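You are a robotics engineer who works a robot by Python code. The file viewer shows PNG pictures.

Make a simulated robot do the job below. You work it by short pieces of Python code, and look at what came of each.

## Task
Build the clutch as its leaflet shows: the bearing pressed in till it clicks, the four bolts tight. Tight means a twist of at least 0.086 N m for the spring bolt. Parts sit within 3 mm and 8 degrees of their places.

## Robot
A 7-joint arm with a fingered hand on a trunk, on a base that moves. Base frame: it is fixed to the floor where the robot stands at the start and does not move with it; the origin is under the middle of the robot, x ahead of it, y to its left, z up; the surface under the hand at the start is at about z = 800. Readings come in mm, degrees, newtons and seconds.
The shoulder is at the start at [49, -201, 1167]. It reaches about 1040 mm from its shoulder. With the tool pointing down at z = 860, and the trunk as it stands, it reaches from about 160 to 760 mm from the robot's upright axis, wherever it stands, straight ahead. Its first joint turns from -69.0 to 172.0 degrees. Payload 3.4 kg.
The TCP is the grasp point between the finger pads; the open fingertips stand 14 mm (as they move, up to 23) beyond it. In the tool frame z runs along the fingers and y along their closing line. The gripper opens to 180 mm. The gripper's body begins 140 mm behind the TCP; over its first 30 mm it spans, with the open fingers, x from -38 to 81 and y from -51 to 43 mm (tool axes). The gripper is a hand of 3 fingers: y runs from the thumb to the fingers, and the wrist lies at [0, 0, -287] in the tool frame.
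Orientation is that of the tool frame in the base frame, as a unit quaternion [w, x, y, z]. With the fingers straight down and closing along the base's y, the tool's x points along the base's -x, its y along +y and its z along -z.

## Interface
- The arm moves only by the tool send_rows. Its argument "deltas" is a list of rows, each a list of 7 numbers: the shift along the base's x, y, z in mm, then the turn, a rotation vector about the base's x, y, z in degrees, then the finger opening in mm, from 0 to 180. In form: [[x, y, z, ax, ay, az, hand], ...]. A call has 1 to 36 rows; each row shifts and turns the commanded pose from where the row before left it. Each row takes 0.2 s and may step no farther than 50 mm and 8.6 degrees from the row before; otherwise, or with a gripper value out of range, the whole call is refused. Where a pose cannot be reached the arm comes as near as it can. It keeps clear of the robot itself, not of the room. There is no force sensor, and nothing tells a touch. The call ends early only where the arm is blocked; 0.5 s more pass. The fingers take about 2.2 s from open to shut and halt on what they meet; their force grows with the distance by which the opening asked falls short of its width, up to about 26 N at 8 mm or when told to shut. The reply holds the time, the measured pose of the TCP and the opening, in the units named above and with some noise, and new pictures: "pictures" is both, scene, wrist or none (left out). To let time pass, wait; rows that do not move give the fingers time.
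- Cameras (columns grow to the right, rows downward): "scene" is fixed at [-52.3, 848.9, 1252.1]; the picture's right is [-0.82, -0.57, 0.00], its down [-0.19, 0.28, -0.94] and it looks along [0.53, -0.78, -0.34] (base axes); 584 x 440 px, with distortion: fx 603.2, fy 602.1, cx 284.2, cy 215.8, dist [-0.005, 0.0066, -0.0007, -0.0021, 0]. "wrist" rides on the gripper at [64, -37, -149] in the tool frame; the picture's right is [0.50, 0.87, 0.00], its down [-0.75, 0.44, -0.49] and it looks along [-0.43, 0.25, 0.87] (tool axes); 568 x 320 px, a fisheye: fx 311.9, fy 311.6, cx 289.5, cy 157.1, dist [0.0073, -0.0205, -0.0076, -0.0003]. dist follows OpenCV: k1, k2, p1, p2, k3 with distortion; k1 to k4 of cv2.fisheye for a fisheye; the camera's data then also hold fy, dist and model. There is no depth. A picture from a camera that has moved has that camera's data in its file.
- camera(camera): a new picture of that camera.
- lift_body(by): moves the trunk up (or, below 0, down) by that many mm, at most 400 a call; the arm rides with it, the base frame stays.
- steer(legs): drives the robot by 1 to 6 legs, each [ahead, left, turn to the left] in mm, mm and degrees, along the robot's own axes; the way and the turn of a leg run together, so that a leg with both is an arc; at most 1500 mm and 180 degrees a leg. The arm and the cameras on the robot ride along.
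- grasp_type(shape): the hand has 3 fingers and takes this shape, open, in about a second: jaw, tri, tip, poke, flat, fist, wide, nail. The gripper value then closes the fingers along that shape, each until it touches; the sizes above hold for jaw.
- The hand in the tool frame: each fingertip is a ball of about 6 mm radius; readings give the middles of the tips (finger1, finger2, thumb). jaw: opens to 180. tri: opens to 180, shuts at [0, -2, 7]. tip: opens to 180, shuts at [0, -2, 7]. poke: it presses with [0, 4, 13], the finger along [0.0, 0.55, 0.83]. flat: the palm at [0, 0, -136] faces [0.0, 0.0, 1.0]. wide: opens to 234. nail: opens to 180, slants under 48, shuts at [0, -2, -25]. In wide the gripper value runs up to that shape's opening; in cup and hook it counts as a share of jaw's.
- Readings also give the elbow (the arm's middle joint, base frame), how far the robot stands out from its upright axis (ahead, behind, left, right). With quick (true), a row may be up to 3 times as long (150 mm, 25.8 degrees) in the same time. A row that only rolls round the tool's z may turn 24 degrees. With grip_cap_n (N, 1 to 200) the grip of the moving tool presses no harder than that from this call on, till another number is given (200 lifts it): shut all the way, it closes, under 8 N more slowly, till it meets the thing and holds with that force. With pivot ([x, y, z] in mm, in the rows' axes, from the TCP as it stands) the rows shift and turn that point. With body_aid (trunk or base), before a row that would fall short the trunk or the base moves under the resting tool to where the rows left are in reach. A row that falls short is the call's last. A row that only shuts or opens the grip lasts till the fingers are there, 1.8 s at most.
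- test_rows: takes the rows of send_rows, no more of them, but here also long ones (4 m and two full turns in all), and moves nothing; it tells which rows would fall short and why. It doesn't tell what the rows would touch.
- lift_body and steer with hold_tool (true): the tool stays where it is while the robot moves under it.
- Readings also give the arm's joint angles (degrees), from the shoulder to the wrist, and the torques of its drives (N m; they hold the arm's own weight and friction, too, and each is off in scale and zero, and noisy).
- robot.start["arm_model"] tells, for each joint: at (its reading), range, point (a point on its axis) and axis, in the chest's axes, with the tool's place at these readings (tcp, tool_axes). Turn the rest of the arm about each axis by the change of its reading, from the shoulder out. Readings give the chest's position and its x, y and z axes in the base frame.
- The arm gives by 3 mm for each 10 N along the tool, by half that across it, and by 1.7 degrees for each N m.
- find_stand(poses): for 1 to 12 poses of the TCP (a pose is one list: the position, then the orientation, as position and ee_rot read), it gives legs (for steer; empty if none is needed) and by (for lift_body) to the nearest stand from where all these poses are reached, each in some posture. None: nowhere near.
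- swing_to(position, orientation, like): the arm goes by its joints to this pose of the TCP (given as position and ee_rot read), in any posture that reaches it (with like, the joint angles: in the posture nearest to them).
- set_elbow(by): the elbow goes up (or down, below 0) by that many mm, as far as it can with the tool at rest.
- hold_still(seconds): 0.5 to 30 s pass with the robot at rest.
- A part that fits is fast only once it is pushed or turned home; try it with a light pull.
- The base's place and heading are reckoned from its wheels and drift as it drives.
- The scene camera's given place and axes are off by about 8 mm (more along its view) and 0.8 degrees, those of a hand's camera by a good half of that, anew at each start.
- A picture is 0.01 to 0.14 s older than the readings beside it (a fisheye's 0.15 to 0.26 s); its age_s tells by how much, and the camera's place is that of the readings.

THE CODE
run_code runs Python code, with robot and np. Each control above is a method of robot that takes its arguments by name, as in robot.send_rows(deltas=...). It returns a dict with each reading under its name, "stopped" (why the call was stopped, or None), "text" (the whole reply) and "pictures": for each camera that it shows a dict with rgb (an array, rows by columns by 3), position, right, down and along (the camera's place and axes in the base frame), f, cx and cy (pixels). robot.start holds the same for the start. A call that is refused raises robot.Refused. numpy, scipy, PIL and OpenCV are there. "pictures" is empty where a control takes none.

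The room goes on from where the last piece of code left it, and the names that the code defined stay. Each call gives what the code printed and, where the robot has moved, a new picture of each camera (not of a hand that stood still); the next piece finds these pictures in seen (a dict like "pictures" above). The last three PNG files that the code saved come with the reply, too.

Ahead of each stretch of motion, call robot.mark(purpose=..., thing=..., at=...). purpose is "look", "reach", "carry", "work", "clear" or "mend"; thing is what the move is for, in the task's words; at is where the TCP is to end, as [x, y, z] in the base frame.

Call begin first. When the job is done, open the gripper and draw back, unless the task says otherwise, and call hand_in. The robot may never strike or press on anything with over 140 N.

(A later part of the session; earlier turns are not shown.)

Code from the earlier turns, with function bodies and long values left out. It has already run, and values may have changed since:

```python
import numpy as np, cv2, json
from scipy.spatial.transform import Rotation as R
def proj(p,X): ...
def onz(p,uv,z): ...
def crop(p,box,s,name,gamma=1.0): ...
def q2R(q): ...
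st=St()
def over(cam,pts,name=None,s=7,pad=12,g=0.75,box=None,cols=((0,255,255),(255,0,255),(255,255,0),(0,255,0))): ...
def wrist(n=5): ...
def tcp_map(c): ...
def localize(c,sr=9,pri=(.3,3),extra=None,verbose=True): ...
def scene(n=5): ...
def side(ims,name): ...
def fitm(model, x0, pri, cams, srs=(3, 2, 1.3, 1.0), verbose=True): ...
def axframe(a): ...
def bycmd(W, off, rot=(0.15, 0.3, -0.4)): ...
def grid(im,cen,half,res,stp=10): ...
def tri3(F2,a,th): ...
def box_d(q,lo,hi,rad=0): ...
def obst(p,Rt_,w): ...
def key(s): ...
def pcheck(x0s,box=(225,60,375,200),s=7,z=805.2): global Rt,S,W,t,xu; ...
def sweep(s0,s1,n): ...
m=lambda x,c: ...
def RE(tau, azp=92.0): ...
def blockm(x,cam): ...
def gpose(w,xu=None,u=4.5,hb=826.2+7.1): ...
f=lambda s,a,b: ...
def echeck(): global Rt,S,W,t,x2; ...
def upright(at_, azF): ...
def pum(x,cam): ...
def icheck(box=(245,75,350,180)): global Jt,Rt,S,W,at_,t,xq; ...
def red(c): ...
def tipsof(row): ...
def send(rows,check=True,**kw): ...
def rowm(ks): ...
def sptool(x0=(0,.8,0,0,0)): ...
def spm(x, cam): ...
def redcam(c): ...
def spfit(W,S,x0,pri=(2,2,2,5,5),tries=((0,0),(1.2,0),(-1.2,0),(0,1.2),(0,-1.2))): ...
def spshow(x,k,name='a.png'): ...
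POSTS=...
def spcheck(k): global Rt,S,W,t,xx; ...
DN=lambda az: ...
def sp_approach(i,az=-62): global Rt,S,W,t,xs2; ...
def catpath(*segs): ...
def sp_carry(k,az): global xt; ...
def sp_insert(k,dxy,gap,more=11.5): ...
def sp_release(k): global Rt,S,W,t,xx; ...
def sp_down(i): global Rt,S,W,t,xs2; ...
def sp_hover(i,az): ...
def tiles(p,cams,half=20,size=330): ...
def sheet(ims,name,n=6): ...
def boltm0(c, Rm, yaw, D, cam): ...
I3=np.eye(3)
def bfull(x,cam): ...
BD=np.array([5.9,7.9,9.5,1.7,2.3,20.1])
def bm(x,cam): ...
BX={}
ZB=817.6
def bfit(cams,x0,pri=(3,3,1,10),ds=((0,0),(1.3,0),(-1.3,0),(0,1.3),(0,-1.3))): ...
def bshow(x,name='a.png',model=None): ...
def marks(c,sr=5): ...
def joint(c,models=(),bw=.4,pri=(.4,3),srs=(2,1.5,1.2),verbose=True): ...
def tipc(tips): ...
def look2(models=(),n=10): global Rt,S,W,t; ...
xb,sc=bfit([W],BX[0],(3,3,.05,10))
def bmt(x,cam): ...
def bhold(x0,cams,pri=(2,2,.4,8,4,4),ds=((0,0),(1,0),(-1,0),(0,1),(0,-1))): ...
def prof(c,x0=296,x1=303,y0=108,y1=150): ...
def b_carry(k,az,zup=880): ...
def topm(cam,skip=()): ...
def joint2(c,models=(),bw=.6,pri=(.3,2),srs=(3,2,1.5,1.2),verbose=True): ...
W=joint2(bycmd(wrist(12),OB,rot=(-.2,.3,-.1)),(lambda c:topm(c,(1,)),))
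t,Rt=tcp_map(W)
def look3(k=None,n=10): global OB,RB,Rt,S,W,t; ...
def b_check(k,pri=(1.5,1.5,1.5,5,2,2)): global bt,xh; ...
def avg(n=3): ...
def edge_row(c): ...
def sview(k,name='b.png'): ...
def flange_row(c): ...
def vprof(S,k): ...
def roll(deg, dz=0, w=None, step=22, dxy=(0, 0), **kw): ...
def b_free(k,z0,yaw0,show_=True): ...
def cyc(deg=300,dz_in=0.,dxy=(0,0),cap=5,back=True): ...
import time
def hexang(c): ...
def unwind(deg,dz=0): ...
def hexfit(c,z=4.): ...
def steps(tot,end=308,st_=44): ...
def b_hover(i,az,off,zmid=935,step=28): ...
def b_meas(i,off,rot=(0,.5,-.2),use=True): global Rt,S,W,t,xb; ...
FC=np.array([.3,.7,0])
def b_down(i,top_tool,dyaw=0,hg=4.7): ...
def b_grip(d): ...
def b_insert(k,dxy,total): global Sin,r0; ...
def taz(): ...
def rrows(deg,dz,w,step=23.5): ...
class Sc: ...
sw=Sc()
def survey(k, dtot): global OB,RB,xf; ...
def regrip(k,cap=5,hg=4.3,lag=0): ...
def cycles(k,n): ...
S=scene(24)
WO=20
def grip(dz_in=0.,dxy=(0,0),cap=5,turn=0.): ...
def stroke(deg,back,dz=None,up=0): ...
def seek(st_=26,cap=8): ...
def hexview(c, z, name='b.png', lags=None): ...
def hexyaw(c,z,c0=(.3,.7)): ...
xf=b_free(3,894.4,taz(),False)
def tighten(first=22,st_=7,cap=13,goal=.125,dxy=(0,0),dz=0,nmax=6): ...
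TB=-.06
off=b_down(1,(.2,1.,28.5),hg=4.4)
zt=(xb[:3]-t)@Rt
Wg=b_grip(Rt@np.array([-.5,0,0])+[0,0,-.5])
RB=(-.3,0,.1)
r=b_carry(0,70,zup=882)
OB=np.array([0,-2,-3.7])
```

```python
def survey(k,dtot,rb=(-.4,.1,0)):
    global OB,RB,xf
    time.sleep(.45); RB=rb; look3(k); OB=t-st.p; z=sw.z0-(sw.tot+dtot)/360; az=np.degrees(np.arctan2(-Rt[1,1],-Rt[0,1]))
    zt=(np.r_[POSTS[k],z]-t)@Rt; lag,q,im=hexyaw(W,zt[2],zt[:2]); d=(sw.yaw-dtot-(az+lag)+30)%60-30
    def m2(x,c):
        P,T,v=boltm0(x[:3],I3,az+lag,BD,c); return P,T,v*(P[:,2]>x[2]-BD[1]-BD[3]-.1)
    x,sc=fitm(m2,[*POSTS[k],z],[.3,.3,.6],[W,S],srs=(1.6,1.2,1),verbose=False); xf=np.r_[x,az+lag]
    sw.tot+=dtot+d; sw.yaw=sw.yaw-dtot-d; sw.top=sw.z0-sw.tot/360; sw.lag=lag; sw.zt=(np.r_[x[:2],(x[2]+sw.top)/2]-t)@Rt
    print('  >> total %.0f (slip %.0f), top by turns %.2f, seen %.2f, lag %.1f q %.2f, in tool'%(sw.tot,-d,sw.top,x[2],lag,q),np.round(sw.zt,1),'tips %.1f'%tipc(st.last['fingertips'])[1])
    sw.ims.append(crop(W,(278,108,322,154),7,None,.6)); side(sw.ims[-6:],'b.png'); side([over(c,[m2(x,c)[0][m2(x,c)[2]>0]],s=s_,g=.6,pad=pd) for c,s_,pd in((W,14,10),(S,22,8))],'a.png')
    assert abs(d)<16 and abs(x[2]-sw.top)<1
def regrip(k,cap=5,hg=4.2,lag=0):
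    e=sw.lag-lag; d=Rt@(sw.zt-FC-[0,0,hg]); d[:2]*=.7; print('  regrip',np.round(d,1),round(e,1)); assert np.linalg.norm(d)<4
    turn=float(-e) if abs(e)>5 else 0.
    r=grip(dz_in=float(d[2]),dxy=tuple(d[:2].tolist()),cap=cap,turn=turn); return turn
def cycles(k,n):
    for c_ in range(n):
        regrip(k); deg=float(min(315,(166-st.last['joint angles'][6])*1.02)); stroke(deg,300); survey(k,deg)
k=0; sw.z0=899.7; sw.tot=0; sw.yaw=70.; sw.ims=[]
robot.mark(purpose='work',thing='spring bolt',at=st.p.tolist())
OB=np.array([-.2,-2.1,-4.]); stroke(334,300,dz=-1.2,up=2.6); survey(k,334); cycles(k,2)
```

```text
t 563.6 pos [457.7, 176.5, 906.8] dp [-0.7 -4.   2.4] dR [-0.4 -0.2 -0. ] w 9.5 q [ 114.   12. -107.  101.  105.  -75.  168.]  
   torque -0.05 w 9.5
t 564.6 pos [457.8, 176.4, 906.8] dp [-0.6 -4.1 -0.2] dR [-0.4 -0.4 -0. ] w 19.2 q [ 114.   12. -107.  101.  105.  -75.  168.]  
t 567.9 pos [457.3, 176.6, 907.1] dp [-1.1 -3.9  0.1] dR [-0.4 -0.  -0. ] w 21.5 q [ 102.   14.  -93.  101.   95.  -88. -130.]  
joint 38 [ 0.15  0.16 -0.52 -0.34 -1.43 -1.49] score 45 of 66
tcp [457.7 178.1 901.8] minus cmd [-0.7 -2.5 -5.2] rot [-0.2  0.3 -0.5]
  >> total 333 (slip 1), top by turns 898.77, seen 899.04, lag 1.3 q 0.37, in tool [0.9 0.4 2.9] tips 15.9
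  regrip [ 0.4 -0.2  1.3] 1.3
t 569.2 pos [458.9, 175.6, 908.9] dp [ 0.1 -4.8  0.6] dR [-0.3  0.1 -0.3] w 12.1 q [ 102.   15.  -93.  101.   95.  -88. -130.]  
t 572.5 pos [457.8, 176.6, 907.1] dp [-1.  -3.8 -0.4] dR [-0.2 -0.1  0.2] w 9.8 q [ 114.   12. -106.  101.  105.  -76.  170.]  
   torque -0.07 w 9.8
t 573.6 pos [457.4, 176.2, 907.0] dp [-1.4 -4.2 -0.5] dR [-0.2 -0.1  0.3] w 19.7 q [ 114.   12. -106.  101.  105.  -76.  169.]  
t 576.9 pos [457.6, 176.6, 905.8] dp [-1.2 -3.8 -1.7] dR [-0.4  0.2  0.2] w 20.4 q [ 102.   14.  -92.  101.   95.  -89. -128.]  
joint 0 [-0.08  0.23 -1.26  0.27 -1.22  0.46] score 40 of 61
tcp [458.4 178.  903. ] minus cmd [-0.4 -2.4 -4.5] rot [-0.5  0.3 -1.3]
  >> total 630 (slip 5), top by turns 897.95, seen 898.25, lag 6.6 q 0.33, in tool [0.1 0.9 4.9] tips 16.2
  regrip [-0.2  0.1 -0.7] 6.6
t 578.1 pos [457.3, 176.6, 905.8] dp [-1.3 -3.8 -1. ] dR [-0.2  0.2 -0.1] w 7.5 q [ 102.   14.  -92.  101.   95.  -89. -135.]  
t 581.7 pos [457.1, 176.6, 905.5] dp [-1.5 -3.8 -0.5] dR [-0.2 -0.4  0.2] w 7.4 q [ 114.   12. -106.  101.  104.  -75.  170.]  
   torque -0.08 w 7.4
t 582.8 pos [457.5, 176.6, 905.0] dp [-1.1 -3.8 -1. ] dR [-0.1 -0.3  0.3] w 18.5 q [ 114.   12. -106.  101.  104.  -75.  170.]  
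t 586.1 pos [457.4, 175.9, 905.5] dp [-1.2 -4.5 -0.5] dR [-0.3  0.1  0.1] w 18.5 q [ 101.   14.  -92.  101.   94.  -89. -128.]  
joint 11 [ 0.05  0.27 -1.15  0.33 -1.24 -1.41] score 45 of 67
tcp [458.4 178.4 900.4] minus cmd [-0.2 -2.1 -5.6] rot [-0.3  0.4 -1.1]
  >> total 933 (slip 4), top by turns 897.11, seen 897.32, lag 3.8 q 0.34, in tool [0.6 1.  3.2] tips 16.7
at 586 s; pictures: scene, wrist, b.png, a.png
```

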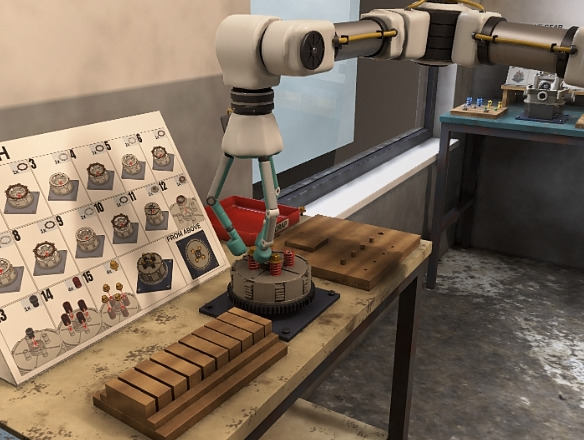

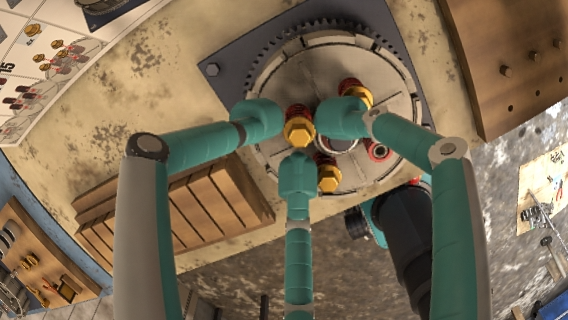

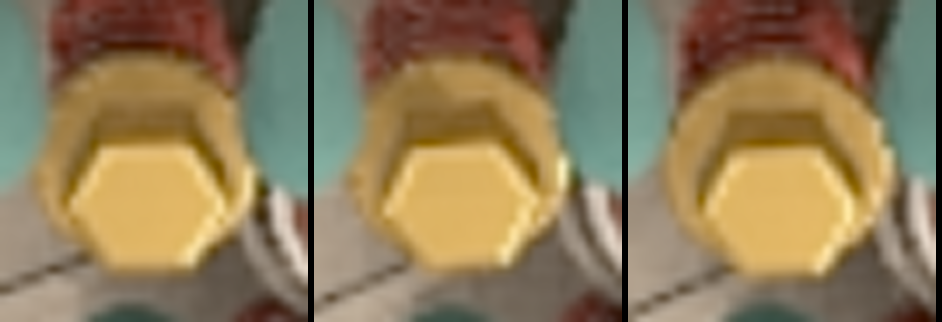

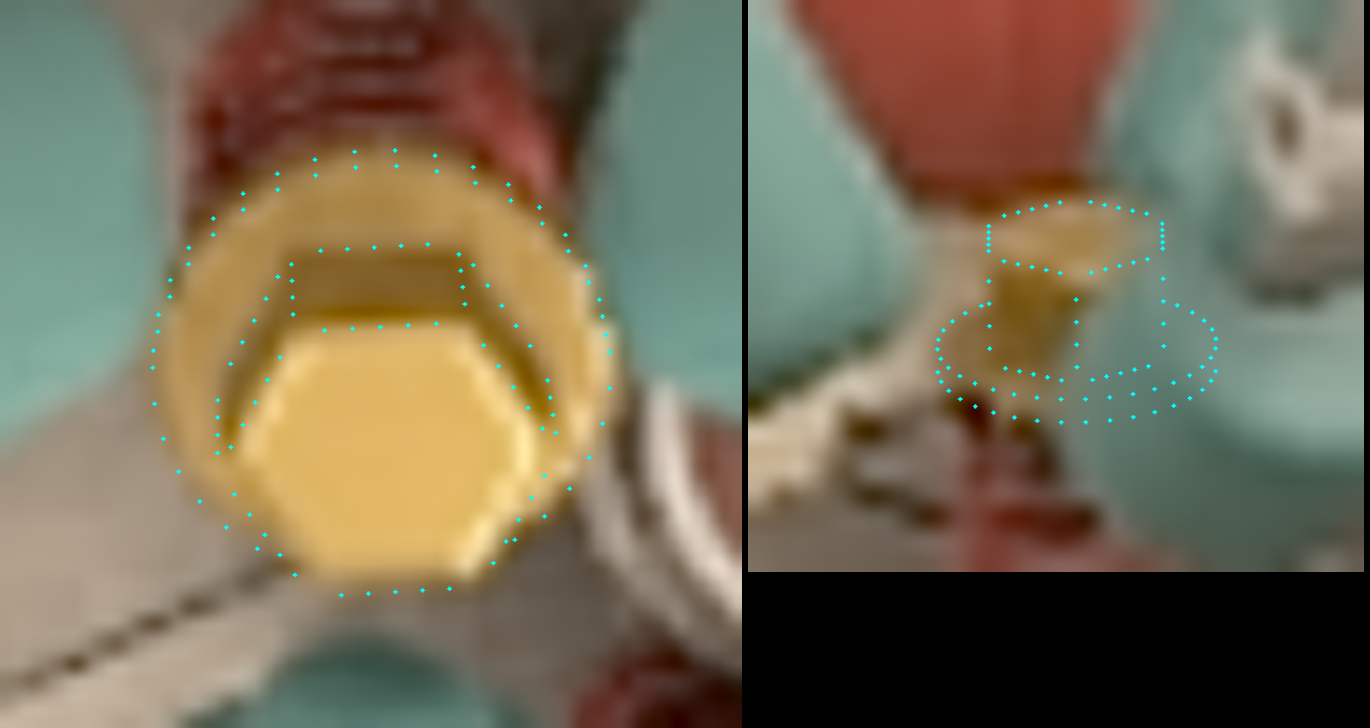

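```python
def cycles(k,n):
    for c_ in range(n):
        regrip(k); deg=float(min(315,(167-st.last['joint angles'][6]))); stroke(deg,300); robot.hold_still(seconds=.5); survey(k,deg)
cycles(0,2)
regrip(0,cap=8); d=float(1770-sw.tot); r=send(rrows(d,-d/360,0),check=False,pictures='none'); sw.tot+=d; r=avg(2); print('torque',r['joint torques'][6]); Wn=wrist(6); print(hexfit(Wn),hexyaw(Wn,4)[:2])
if r['joint torques'][6]-TB<.04 and hexfit(Wn)[2]<14: print(seek(st_=30))
```

```text
regrip [-0.1 -0.3  1. ] 3.8
t 587.4 pos [457.0, 175.5, 906.1] dp [-1.5 -4.6 -0.9] dR [-0.3  0.1  0.1] w 7.8 q [ 101.   15.  -92.  101.   95.  -89. -128.]  
t 590.8 pos [457.4, 176.2, 903.8] dp [-1.1 -3.9 -2.4] dR [-0.3 -0.2  0.1] w 6.6 q [ 114.   12. -106.  101.  104.  -76.  165.]  
   torque -0.06 w 6.6
t 591.9 pos [457.1, 176.2, 903.9] dp [-1.4 -3.9 -2.3] dR [-0.2 -0.5  0.2] w 18.3 q [ 114.   12. -106.  101.  104.  -76.  165.]  
t 595.2 pos [457.6, 176.1, 903.5] dp [-0.9 -4.  -2.7] dR [-0.3  0.1  0.3] w 18.3 q [ 102.   14.  -92.  101.   95.  -89. -133.]  
joint 44 [ 0.1   0.27  0.29  0.71 -0.24 -0.2 ] score 41 of 63
tcp [458.2 177.7 900.8] minus cmd [-0.3 -2.4 -5.4] rot [-0.3  0.4  0.3]
  >> total 1227 (slip 2), top by turns 896.29, seen 896.51, lag 4.0 q 0.38, in tool [0.2 0.6 4.4] tips 16.5
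  regrip [ 0.   0.1 -0.2] 4.0
t 597.1 pos [457.2, 176.0, 903.7] dp [-1.4 -4.2 -2.3] dR [-0.6  0.1  0.1] w 8.0 q [ 102.   14.  -92.  101.   95.  -89. -133.]  
t 600.4 pos [458.2, 176.2, 903.7] dp [-0.4 -4.  -1.5] dR [-0.1 -0.6  0. ] w 7.4 q [ 112.   13. -105.  101.  102.  -76.  166.]  
   torque -0.05 w 7.4
t 601.6 pos [457.1, 175.4, 903.0] dp [-1.5 -4.8 -2.2] dR [-0.1 -0.5  0.2] w 19.1 q [ 112.   13. -105.  101.  102.  -76.  166.]  
t 605.1 pos [457.1, 175.6, 903.4] dp [-1.5 -4.6 -1.8] dR [-0.3  0.1  0.1] w 19.7 q [ 102.   14.  -93.  101.   95.  -88. -133.]  
joint 42 [ 0.24  0.28  0.14  0.98 -0.45 -1.18] score 43 of 64
tcp [458.4 177.8 899. ] minus cmd [-0.2 -2.4 -6.2] rot [-0.2  0.4  0.1]
  >> total 1526 (slip 1), top by turns 895.46, seen 895.57, lag 4.8 q 0.40, in tool [0.3 1.  3.5] tips 15.9
  regrip [-0.2 -0.2  0.7] 4.8
t 606.9 pos [458.7, 175.7, 902.8] dp [ 0.3 -4.4 -3.1] dR [-0.3  0.1  0.1] w 9.4 q [ 102.   14.  -93.  101.   95.  -88. -133.]  
t 609.9 pos [457.5, 175.4, 902.7] dp [-0.9 -4.7 -2.5] dR [ 0.1 -0.4  0.2] w 9.1 q [ 108.   14. -101.  101.  100.  -80.  110.]  
torque -0.07
[ 0.2  0.2  2.7 13.2] (np.float32(5.30645), np.float32(0.4139166))
t 612.0 pos [457.4, 175.9, 902.4] dp [-1.  -4.2 -2.7] dR [-0.2 -0.5  0.4] w 9.4 q [ 110.   13. -103.  102.  101.  -78.  140.]  
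   total 1800 twist -0.020 hex [ 0.4  0.7  0.3 15.3] w 9.3
t 617.0 pos [457.8, 175.6, 902.8] dp [-0.6 -4.5 -2.2] dR [-0.3 -0.3  0.3] w 9.2 q [ 111.   13. -105.  101.  102.  -77.  168.]  
   total 1828 twist -0.015 hex [ 0.5  1.4  7.  14.6] w 9.2
False
at 617 s; pictures: scene, wrist, a.png, b.png
```

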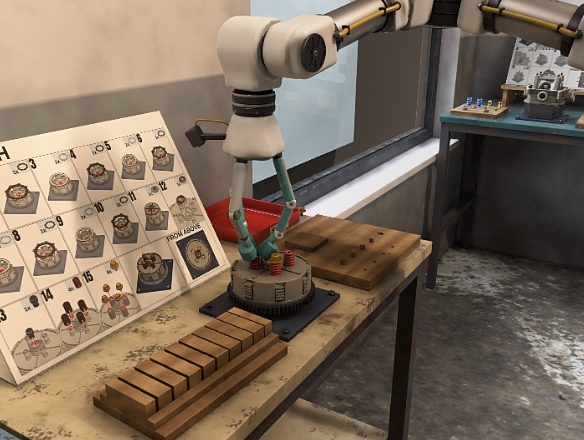

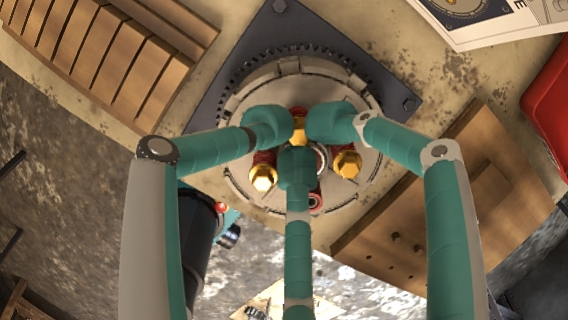

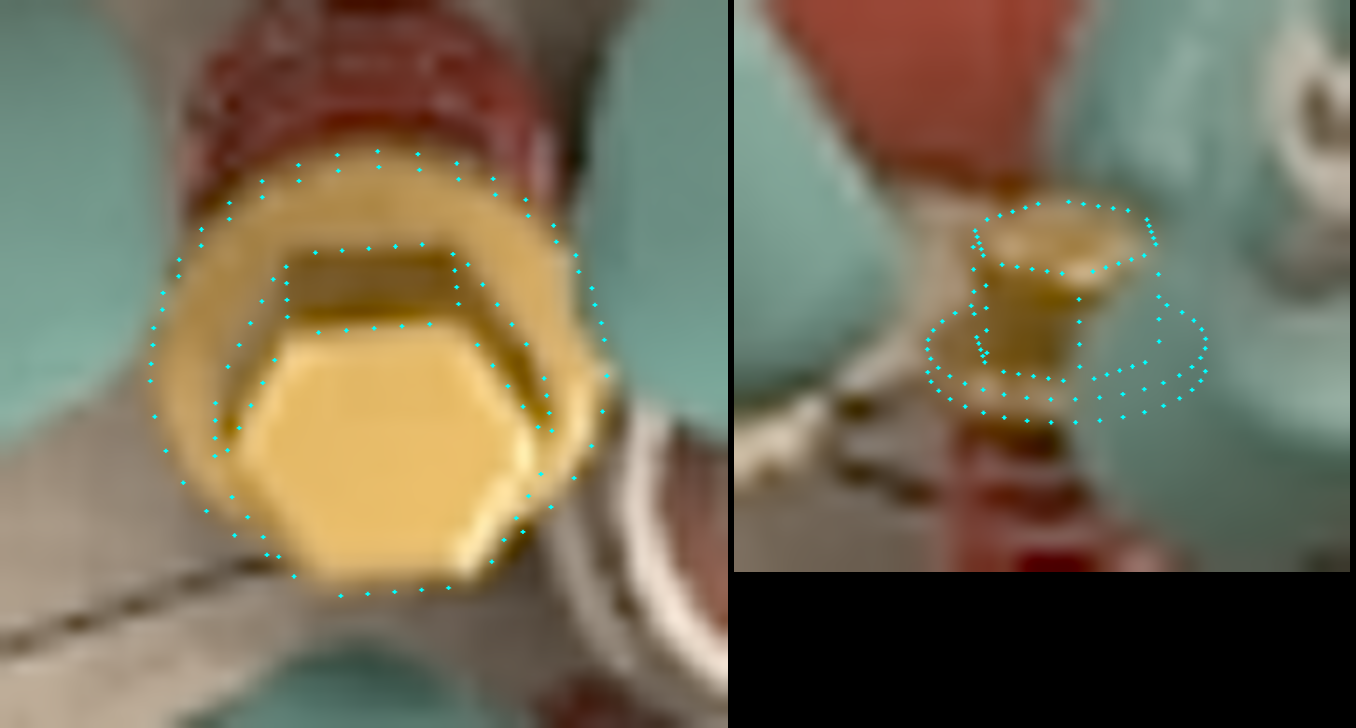

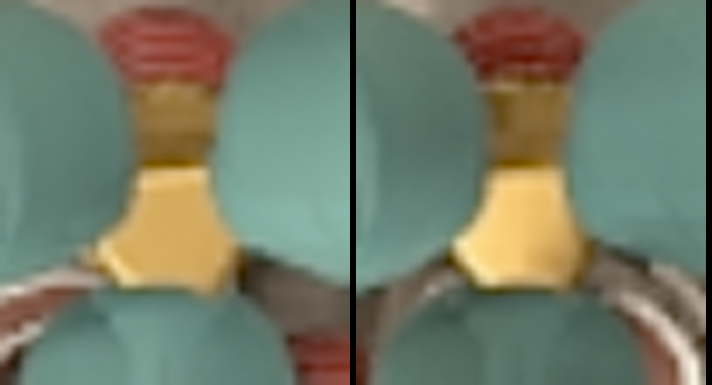

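```python
def tighten(k,goal=.125,cap=13,lag=-8):
    regrip(k,cap=cap,hg=4.1,lag=lag); log=[]; a=0; T=0; out=[]; seat=None
    while st.last['joint angles'][6]<160:
        d=22 if seat is None else 8; r=roll(d,-d/360 if seat is None else 0,step=11); a+=d; T1=r['joint torques'][6]; r=avg(2); T=(T1+2*r['joint torques'][6])/3-TB
        if T>goal-.02: r=avg(3); T=(T+r['joint torques'][6]-TB)/2
        Wn=wrist(6); h=hexfit(Wn); lg,q,_=hexyaw(Wn,4.); log.append(Wn); out.append((a,T)); print('   turned %d twist %.3f'%(a,T),'hex',np.round(h,1),'lag2 %.1f %.2f'%(lg,q),'tips %.1f'%tipc(r['fingertips'])[1])
        if seat is None and (T>.035 or (h[2]>10 and lg>10)): seat=a
        if T>goal or (seat is not None and a-seat>=32) or tipc(r['fingertips'])[1]<8.5: break
    side([crop(c,(275,105,325,160),7,None,.6) for c in log[-7:]],'b.png'); return out
def rewind_last(k,back):
    sw.yaw-=sw.tot-sw.last; send([[0,0,0,0,0,0,WO]],check=False,pictures='none'); send(rrows(-back,0,WO),check=False,pictures='none'); r=avg(2); print('free',r['joint torques'][6]); survey(k,0,rb=(.4,.4,0))
sw.last=1526; OB=OB+[-.6,0,0]; rewind_last(0,193); out=tighten(0)
```

```text
t 618.8 pos [458.1, 175.6, 902.9] dp [-0.3 -4.5 -2.1] dR [-0.3 -0.3  0.4] w 19.4 q [ 111.   13. -105.  101.  102.  -77.  168.]  
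t 621.3 pos [457.1, 177.4, 903.3] dp [-1.3 -2.7 -1.7] dR [0.4 0.6 0.2] w 19.9 q [103.  14. -96. 101.  97. -85. -25.]  
free -0.035
joint 58 [ 0.01  0.25  0.19  0.37 -0.04  0.18] score 26 of 56
tcp [457.1 177.8 898.9] minus cmd [-1.3 -2.2 -6.2] rot [0.4 0.7 0.2]
  >> total 1826 (slip 2), top by turns 894.63, seen 894.43, lag -5.9 q 0.39, in tool [-0.8 -0.7  4.3] tips 16.1
  regrip [ 1.1 -0.7 -0.2] 2.1
t 623.8 pos [458.7, 176.0, 902.8] dp [-0.8 -3.4 -2. ] dR [0.5 0.7 0.1] w 9.9 q [103.  15. -96. 100.  97. -85. -25.]  
t 624.8 pos [459.2, 175.7, 902.8] dp [-0.3 -3.7 -1.9] dR [0.4 0.5 0.2] w 10.0 q [104.  15. -96. 101.  97. -85.  -3.]  
   turned 22 twist -0.030 hex [ 0.9  0.9  9.9 13.3] lag2 -1.6 0.39 tips 10.4
t 626.7 pos [457.9, 175.4, 904.0] dp [-1.6 -4.  -0.7] dR [0.6 0.3 0.2] w 8.5 q [104.  15. -97. 101.  97. -84.  19.]  
   turned 44 twist 0.027 hex [ 0.8  0.5 10.4 11.8] lag2 1.5 0.26 tips 10.4
t 628.6 pos [457.8, 175.3, 903.9] dp [-1.7 -4.1 -0.7] dR [0.6 0.2 0.5] w 8.5 q [105.  15. -98. 101.  98. -82.  41.]  
   turned 66 twist 0.047 hex [ 0.8  0.7  9.8 11.1] lag2 2.9 0.25 tips 10.0
t 630.2 pos [457.8, 175.5, 903.8] dp [-1.7 -3.9 -0.8] dR [0.7 0.2 0.4] w 9.2 q [106.  14. -98. 101.  98. -82.  49.]  
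   turned 74 twist 0.083 hex [-0.2 -0.5 14.2  9.4] lag2 -4.2 0.09 tips 10.0
t 631.8 pos [457.7, 175.4, 903.8] dp [-1.8 -4.  -0.8] dR [ 0.6 -0.   0.4] w 9.9 q [106.  15. -98. 101.  98. -82.  57.]  
   turned 82 twist 0.107 hex [ 0.1  0.2 15.9  8. ] lag2 15.4 0.10 tips 10.1
t 635.3 pos [456.4, 173.4, 902.9] dp [-3.1 -6.  -1.7] dR [ 0.4 -0.1  0.3] w 5.9 q [106.  15. -99. 102.  98. -82.  65.]  
   turned 90 twist -0.033 hex [ 1.4  2.  13.5  5.9] lag2 4.9 0.33 tips 1.0
at 636 s; pictures: scene, wrist, a.png, b.png
```

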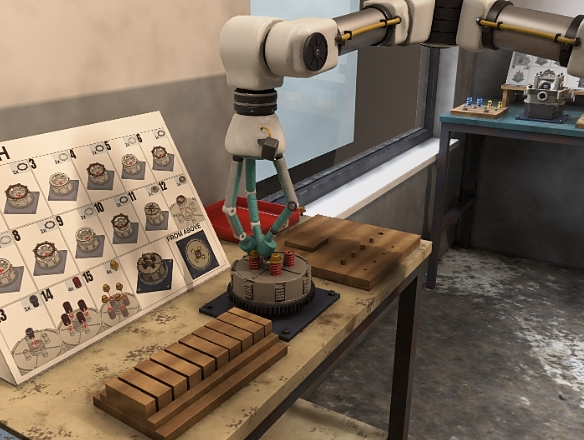

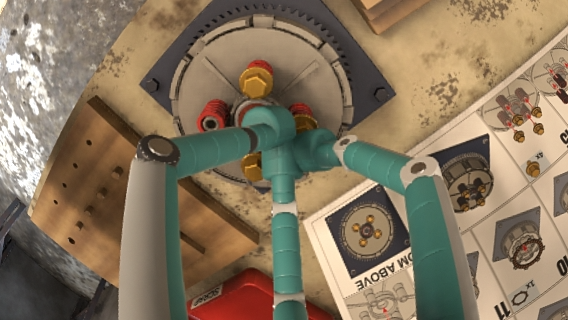

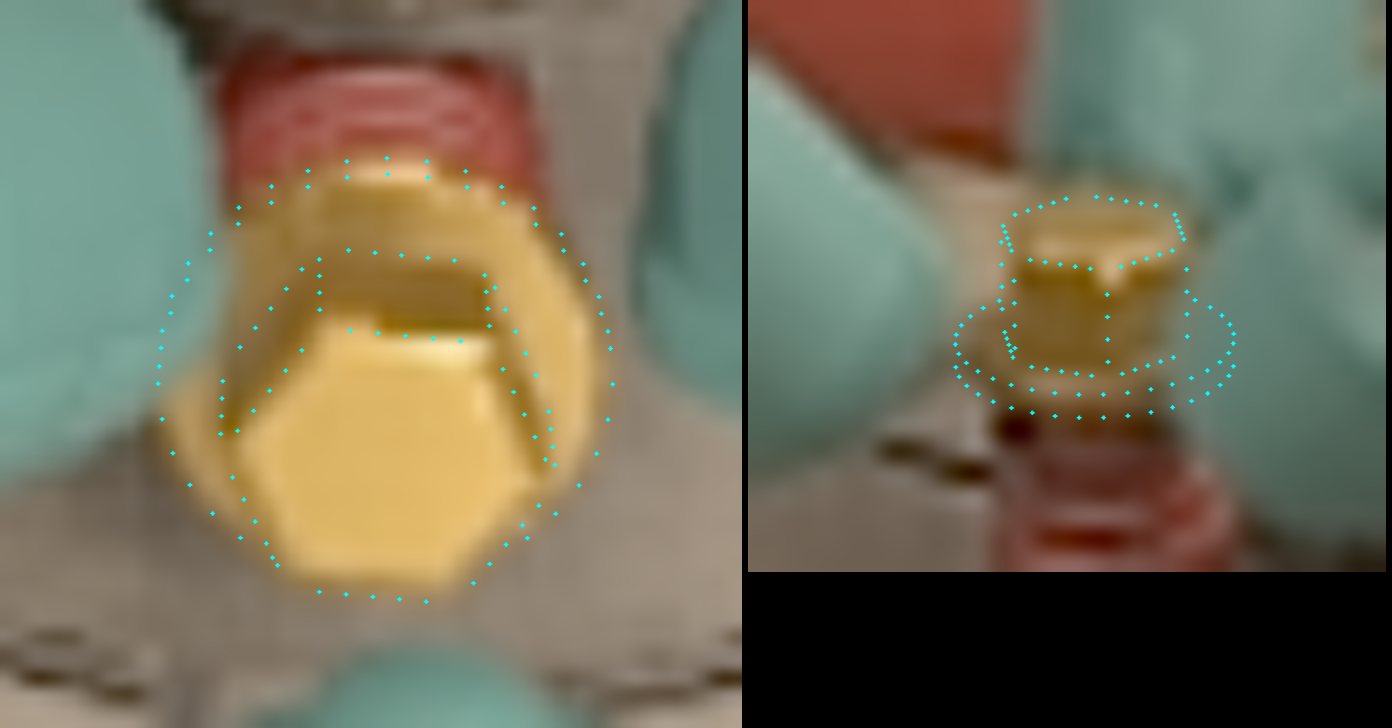

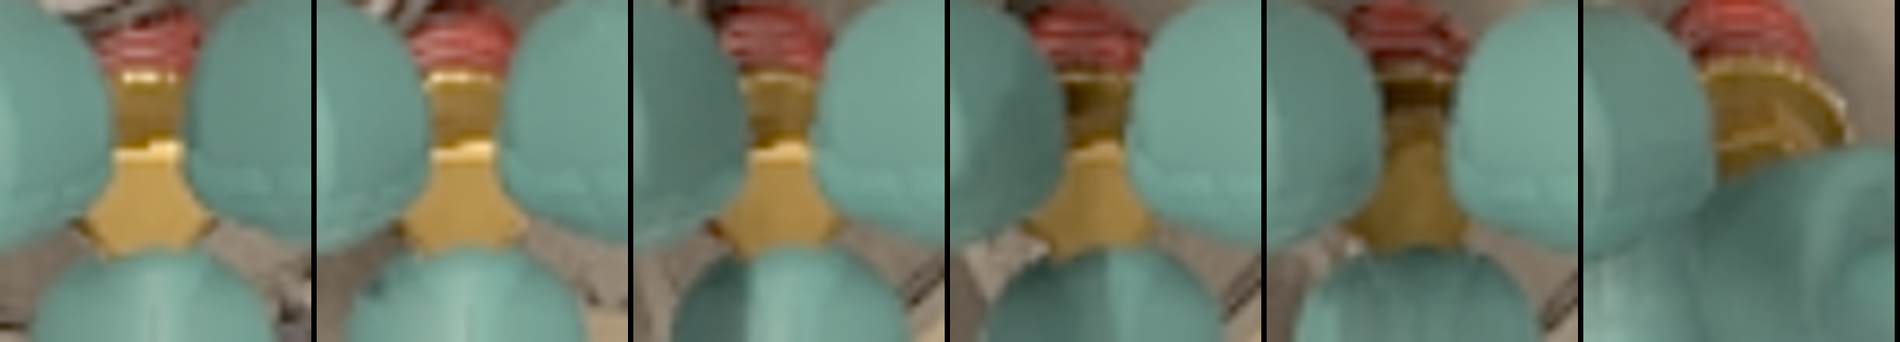

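```python
robot.mark(purpose='mend',thing='spring bolt',at=(st.p+[0,0,10]).tolist())
z=st.R[:,2]
r=send([[0,0,4,0,0,0,0],[0,0,6,0,0,0,0]]+[[0,0,0,*(z*-12).tolist(),WO]]*3,check=False,pictures='none'); r=avg(3); print('free',r['joint torques'][6],tipc(r['fingertips']))
RB=(.5,.3,0); OB=np.array([-1.3,-2.2,-6.2]); look3(0); zt=(np.r_[POSTS[0],894.4]-t)@Rt; lag,q,im=hexyaw(W,zt[2],zt[:2]); print(zt,lag,q,'flat at',(taz()+lag)%60)
side([im,crop(W,(270,95,330,160),9,None,.6)],'b.png')
```

```text
t 637.8 pos [458.1, 175.4, 911.5] dp [-1.4 -4.  -3.1] dR [0.5 0.  0.2] w 19.5 q [106.  15. -97. 101.  98. -84.  29.]  
free -0.06666666666666667 (array([0.1, 0.3, 0. ]), np.float64(16.132666666666665))
joint 64 [ 0.02 -0.32  0.21 -0.9  -0.67 -0.1 ] score 35 of 62
tcp [458.1 176.9 908.7] minus cmd [-1.4 -2.5 -5.9] rot [ 0.5 -0.   0.2]
[ 0.3 -0.  14.3] -16.08928 0.13992633 flat at 39.72738997624373
at 639 s; pictures: scene, wrist, b.png
```

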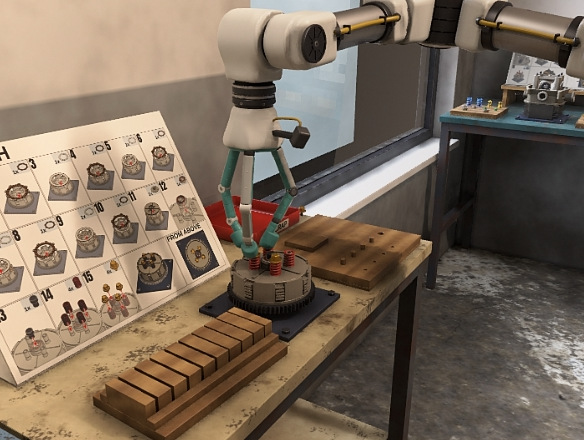

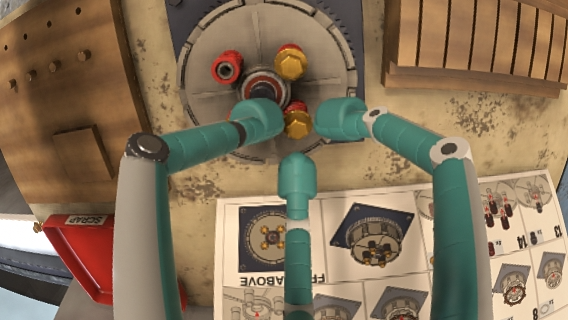

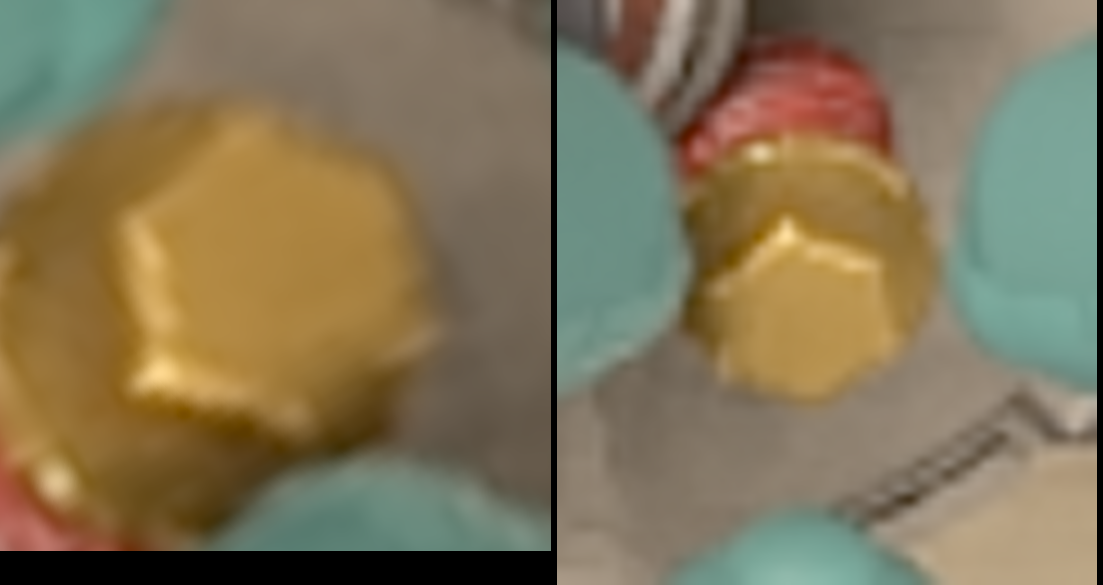

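```python
robot.mark(purpose='work',thing='spring bolt',at=(st.p+[0,0,-11]).tolist())
d=Rt@np.array([0,-.5,0]); z=st.R[:,2]
r=send([[d[0]/2,d[1]/2,-6.,*(z*5).tolist(),WO],[d[0]/2,d[1]/2,-4.8,*(z*5).tolist(),WO],[0,0,0,0,0,0,0],[0,0,0,0,0,0,0]],check=False,grip_cap_n=13,pictures='none'); print(tipc(r['fingertips']))
def finish(first,nmax=4,goal=.125,push=1.5):
    log=[]; a=0
    for i in range(nmax):
        d=first if i==0 else 7; r=roll(d,-push if i==0 else 0,step=11); a+=d; T1=r['joint torques'][6]; r=avg(2); T=(T1+2*r['joint torques'][6])/3-TB
        if T>goal-.025: r=avg(3); T=(T+r['joint torques'][6]-TB)/2
        Wn=wrist(6); h=hexfit(Wn); lg,q,_=hexyaw(Wn,4.); log.append(Wn); print('   turned %d twist %.3f'%(a,T),'hex',np.round(h,1),'lag2 %.1f %.2f'%(lg,q),'tips %.1f'%tipc(r['fingertips'])[1])
        if T>goal or tipc(r['fingertips'])[1]<8.5: break
    side([crop(c,(275,105,325,160),9,None,.6) for c in log],'b.png')
TB=-.062; finish(20,nmax=3)
```

```text
t 641.3 pos [458.2, 175.1, 902.2] dp [-1.  -3.9 -1.6] dR [ 0.6 -0.   0.2] w 10.0 q [105.  15. -98. 101.  98. -83.  39.]  
(array([-0.3,  0.4,  0. ]), np.float64(10.071599999999998))
t 642.3 pos [458.2, 174.8, 902.4] dp [-1.  -4.2  0.1] dR [ 0.7 -0.3  0.4] w 9.3 q [106.  15. -99. 101.  98. -82.  59.]  
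   turned 20 twist 0.055 hex [  0.    1.  -29.3   7.4] lag2 -1.9 0.13 tips 9.6
t 644.1 pos [458.1, 174.8, 902.5] dp [-1.1 -4.2  0.2] dR [ 0.8 -0.4  0.7] w 9.3 q [106.  15. -99. 102.  98. -82.  66.]  
   turned 27 twist 0.130 hex [0.5 0.8 3.4 7.7] lag2 10.7 0.13 tips 9.4
at 647 s; pictures: scene, wrist, b.png
```

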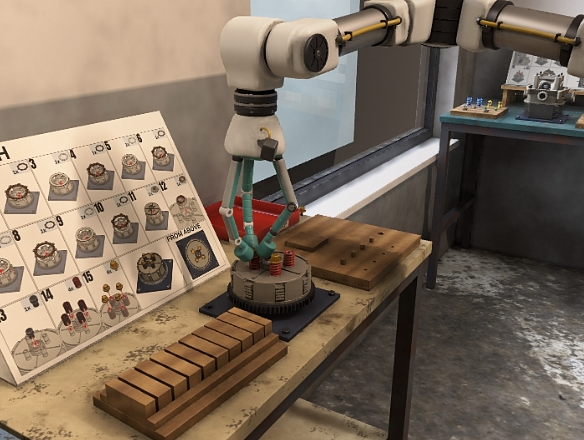

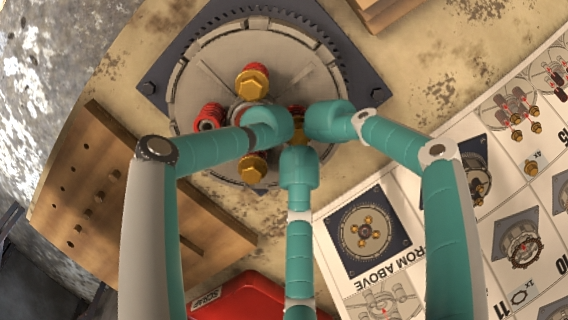

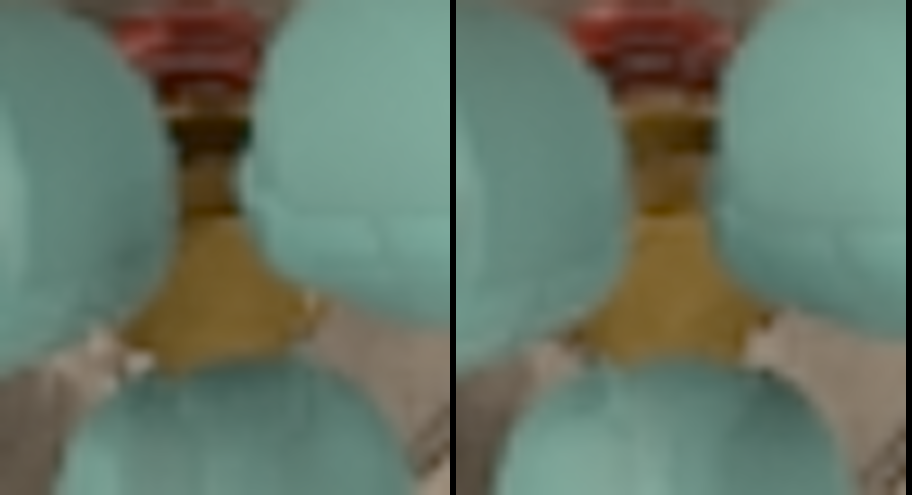

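```python
robot.mark(purpose='clear',thing='spring bolt',at=(st.p+[0,0,24]).tolist())
r=send([[0,0,1.2,0,0,0,WO],[0,0,0,0,0,0,WO],[0,0,8,0,0,0,WO],[0,0,16,0,0,0,22]],pictures='none'); DONE=[1,3,0]
off=np.array([-1.7,-2.,-7.3]); r=b_hover(3,-79.3,off,zmid=950,step=40); r=avg(1)
W=bycmd(wrist(14),off,rot=(.3,.4,0)); S=scene(16); t,Rt=tcp_map(W); print(t,np.array(r['position'])-t,np.degrees(R.from_matrix(q2R(r['ee_rot'])@st.R.T).as_rotvec()))
xb,sc=bfit([W],BX[3],(3,3,.05,3)); zt=(xb[:3]-t)@Rt; print(np.round(xb,2).tolist(),round(sc),zt,hexyaw(W,zt[2],zt[:2])[:2]); bshow(xb)
```

```text
t 648.0 pos [457.9, 173.9, 925.4] dp [-1.3 -5.1 -2.1] dR [ 0.7 -0.1  0.4] w 22.8 q [107.  15. -97. 101. 100. -84.  66.]  
t 652.0 pos [623.1, -221.0, 850.3] dp [-0.8 -3.5 -1.5] dR [0.3 0.7 0.1] w 22.9 q [ 97.  39. -97.  71.  93. -84. -69.]  
[ 622.2 -219.5  844.5] [ 0.9 -1.4  5.9] [0.3 0.7 0.1]
[621.81, -220.08, 817.6, 43.57] 29 [ 0.6 -0.5 26.9] (np.float32(5.174858), np.float32(0.19649333))
at 652 s; pictures: scene, wrist, a.png
```

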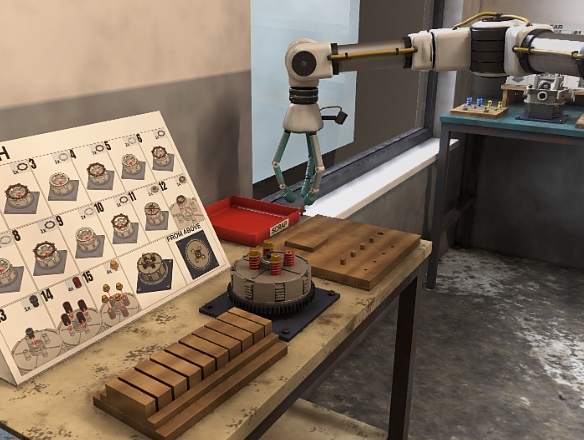

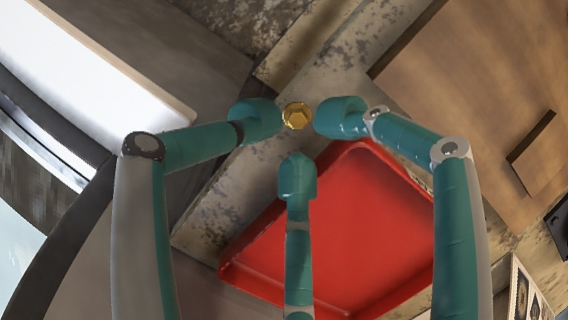

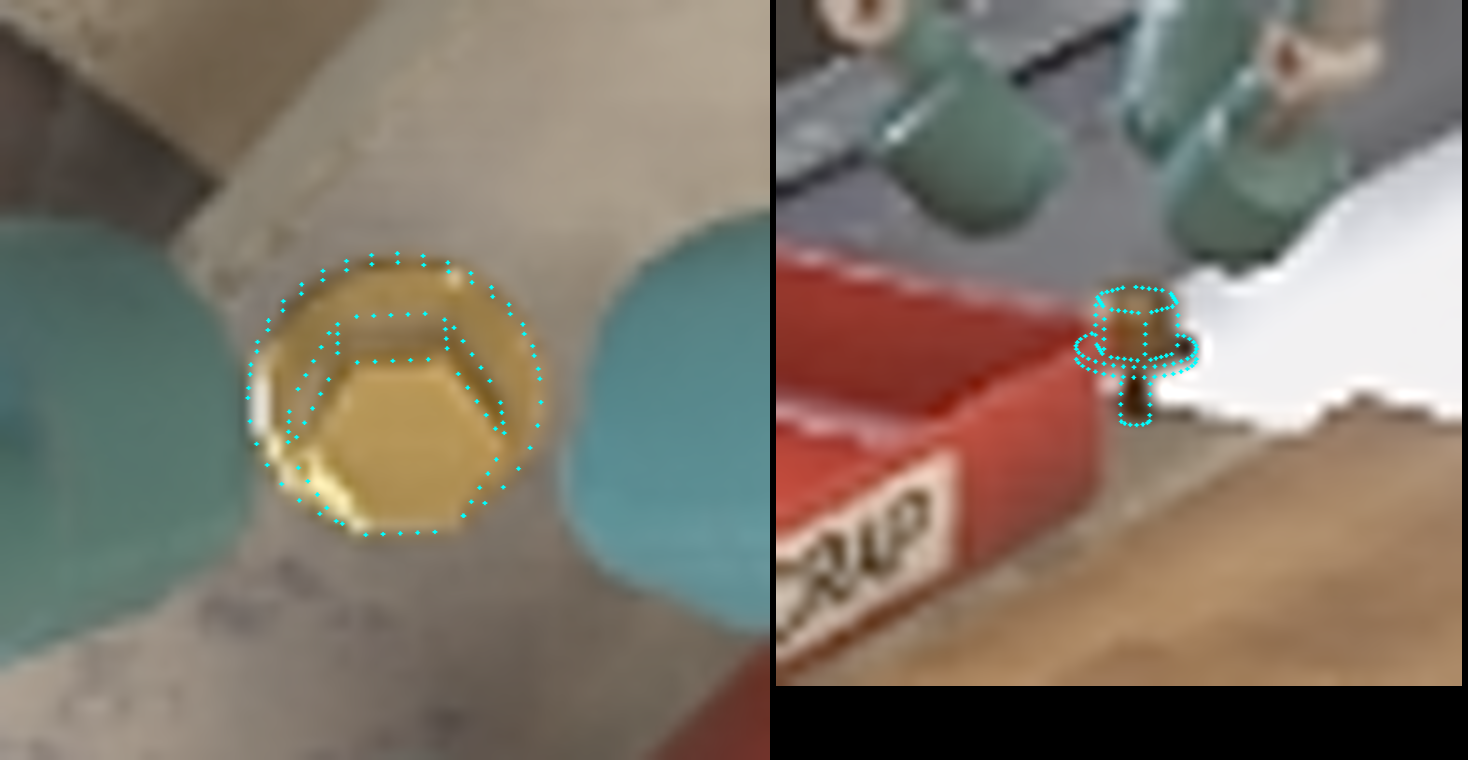

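```python
tips=np.array(r['fingertips']); print(tips)
e=np.array([[.866,.5],[-.866,.5],[0,-1]]); ims=[]
def ballring(c,cam,rad=6):
    v=c-cam['position']; v/=np.linalg.norm(v); a=np.cross(v,[0,0,1.]); a/=np.linalg.norm(a); b=np.cross(v,a); th=np.linspace(0,6.283,24,endpoint=False); return c+rad*(np.cos(th)[:,None]*a+np.sin(th)[:,None]*b)
for dz in(0,1.8):
    B=[t+[0,0,dz]+Rt@np.r_[FC[:2]+ee*17.4,7] for ee in e]; ims.append(over(S,[np.vstack([ballring(b,S) for b in B]),bm(xb,S)[0][bm(xb,S)[2]>0]],s=22,g=.7,box=(282,182,322,222)))
side(ims,'a.png')
Wl=localize(W); print(tcp_map(Wl)[0])
def bsz(x,cam): return boltm0(x[:3],I3,xb[3],BD,cam)
print(fitm(bsz,xb[:3],[3,3,5],[W],srs=(1.5,1.1,1)))
F_=[np.array([[*(ee*rr_),zz] for rr_,zz in zip(np.interp(np.arange(0,60,2.),[0,26,80],[17.4,39,55]),7-np.arange(0,60,2.))])@Rt.T+np.r_[xb[:2],822.2] for ee in e]
tr=onz(W,np.array([[362,139.],[220,268],[430,196]]),830); print(np.round(tr,1)); print([np.round(f[[0,6,9,13]],0).tolist() for f in F_[:2]])
```

```text
[[ 15.1   8.    6.4]
 [-14.5   9.5   6.5]
 [ -0.8 -17.3   6.7]]
loc 6 [ 0.1  0.  -0.1 -1.7 -1.8  1.9] med 0.09
[ 620.1 -221.   845.2]
fit [ 621.94 -219.95  817.13] score 29 of 51
(array([ 621.9, -219.9,  817.1]), np.float64(29.125433480279685))
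[[ 600.6 -185.5  830. ]
 [ 759.8 -184.1  830. ]
 [ 597.4 -112.3  830. ]]
[[[605.0, -214.0, 815.0], [596.0, -211.0, 827.0], [591.0, -209.0, 833.0], [585.0, -207.0, 841.0]], [[635.0, -209.0, 815.0], [643.0, -202.0, 827.0], [646.0, -199.0, 833.0], [651.0, -195.0, 841.0]]]
at 652 s; pictures: a.png
```

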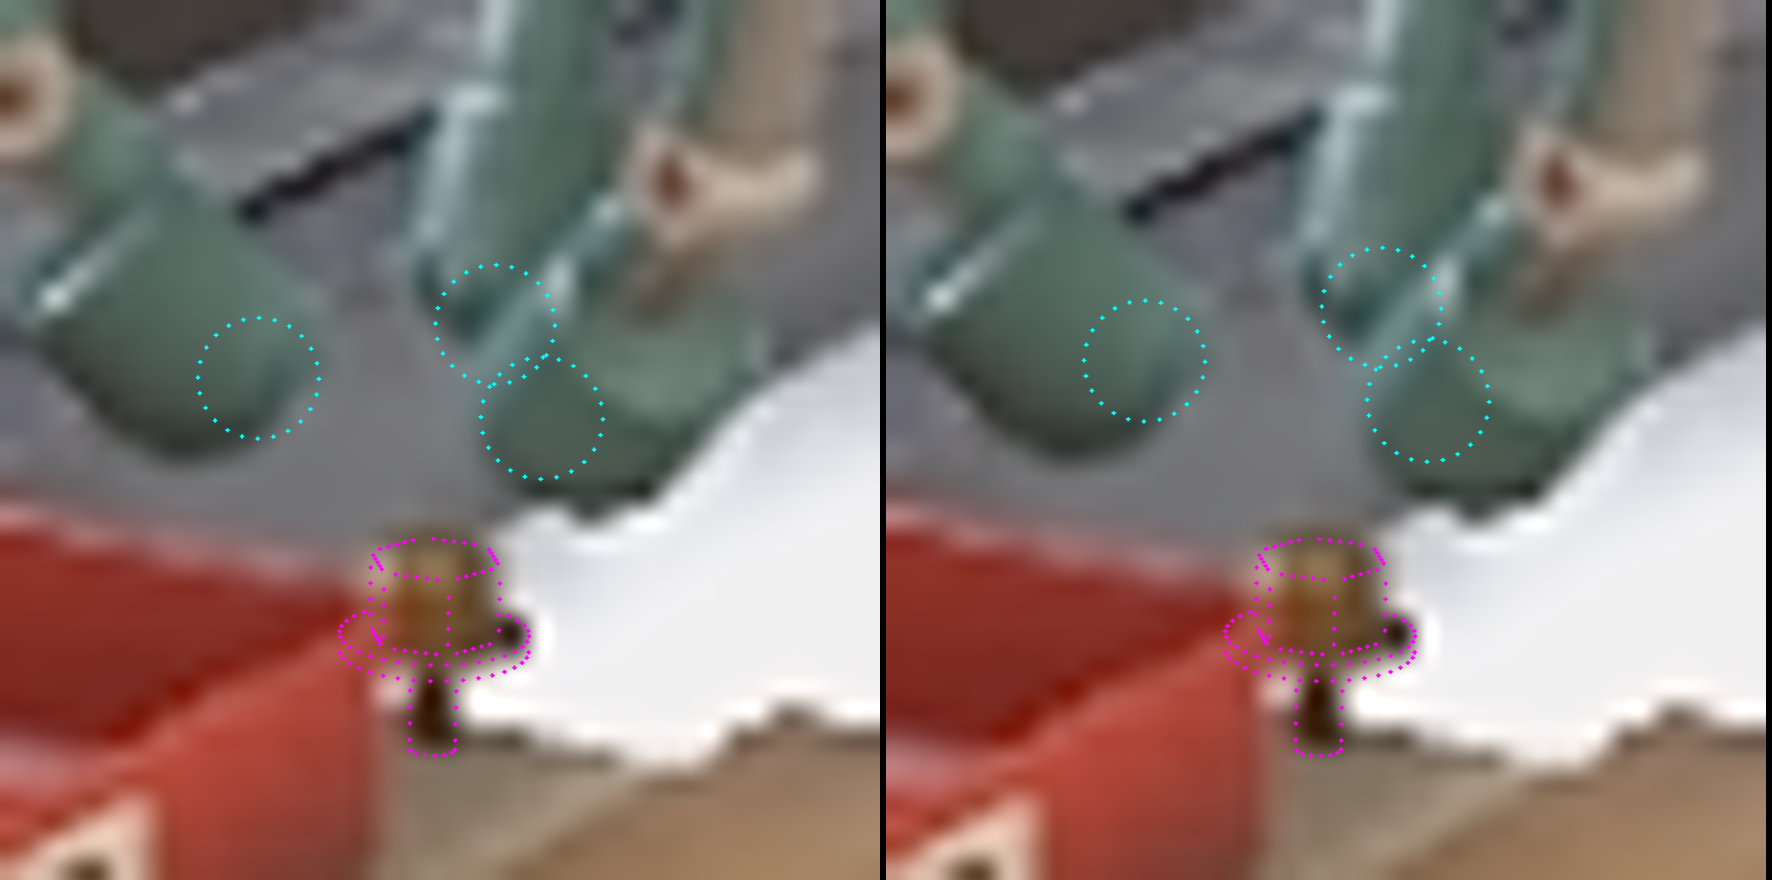

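```python
def nose(top,hg,azf,obs):
    top=np.array(top,float); f=lambda h:(proj(S,(top+[17.4*np.cos(np.radians(azf)),17.4*np.sin(np.radians(azf)),h-7])[None])-proj(S,top[None]))[0,1]
    return hg+(obs-f(hg))/(f(hg+1)-f(hg))
for top,hg,azf,obs in(((343.3,213,817.6),3.7,16,.5),((548.3,59.6,817.6),28.,78.7,-8.6),((525.1,234.8,817.6),28.8,16,-15.2),((525.1,234.8,817.6),4.8,16,-1.5),((621.8,-220,817.6),26.9,40.7,-9.8)): print(hg,round(nose(top,hg,azf,obs),1))
```

```text
3.7 3.0
28.0 28.6
28.8 30.0
4.8 6.7
26.9 30.3
at 652 s; pictures: none, as the robot has not moved
```

```python
off=b_down(3,(.5,.4,28.),dyaw=3,hg=4.1); r=avg(1); off=off+[0,0,1.1]
W=bycmd(wrist(14),off,rot=(.3,.4,0)); S=scene(16); t,Rt=tcp_map(W); print(t,np.array(r['position'])-t,tipc(r['fingertips']))
xb,sc=bfit([W],np.r_[xb[:2],ZB,43.6],(3,3,.05,3)); zt=(xb[:3]-t)@Rt; print(np.round(xb,2).tolist(),round(sc),zt,hexyaw(W,zt[2],zt[:2])[:2],edge_row(W)); bshow(xb)
```

```text
[ -0.   -0.3 -23.9]
t 654.0 pos [622.5, -221.5, 825.3] dp [-1.4 -3.7 -2.6] dR [0.2 0.6 0.3] w 22.9 q [ 95.  39. -97.  71.  92. -82. -72.]  
[ 622.2 -219.8  821.7] [ 0.3 -1.8  3.4] (array([-0.1, -0.1,  0. ]), np.float64(17.227866666666667))
[622.35, -218.44, 817.6, 44.35] 35 [-0.4  1.3  4.1] (np.float32(2.0138474), np.float32(0.26817036)) 129.8909428412767
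at 654 s; pictures: scene, wrist, a.png
```

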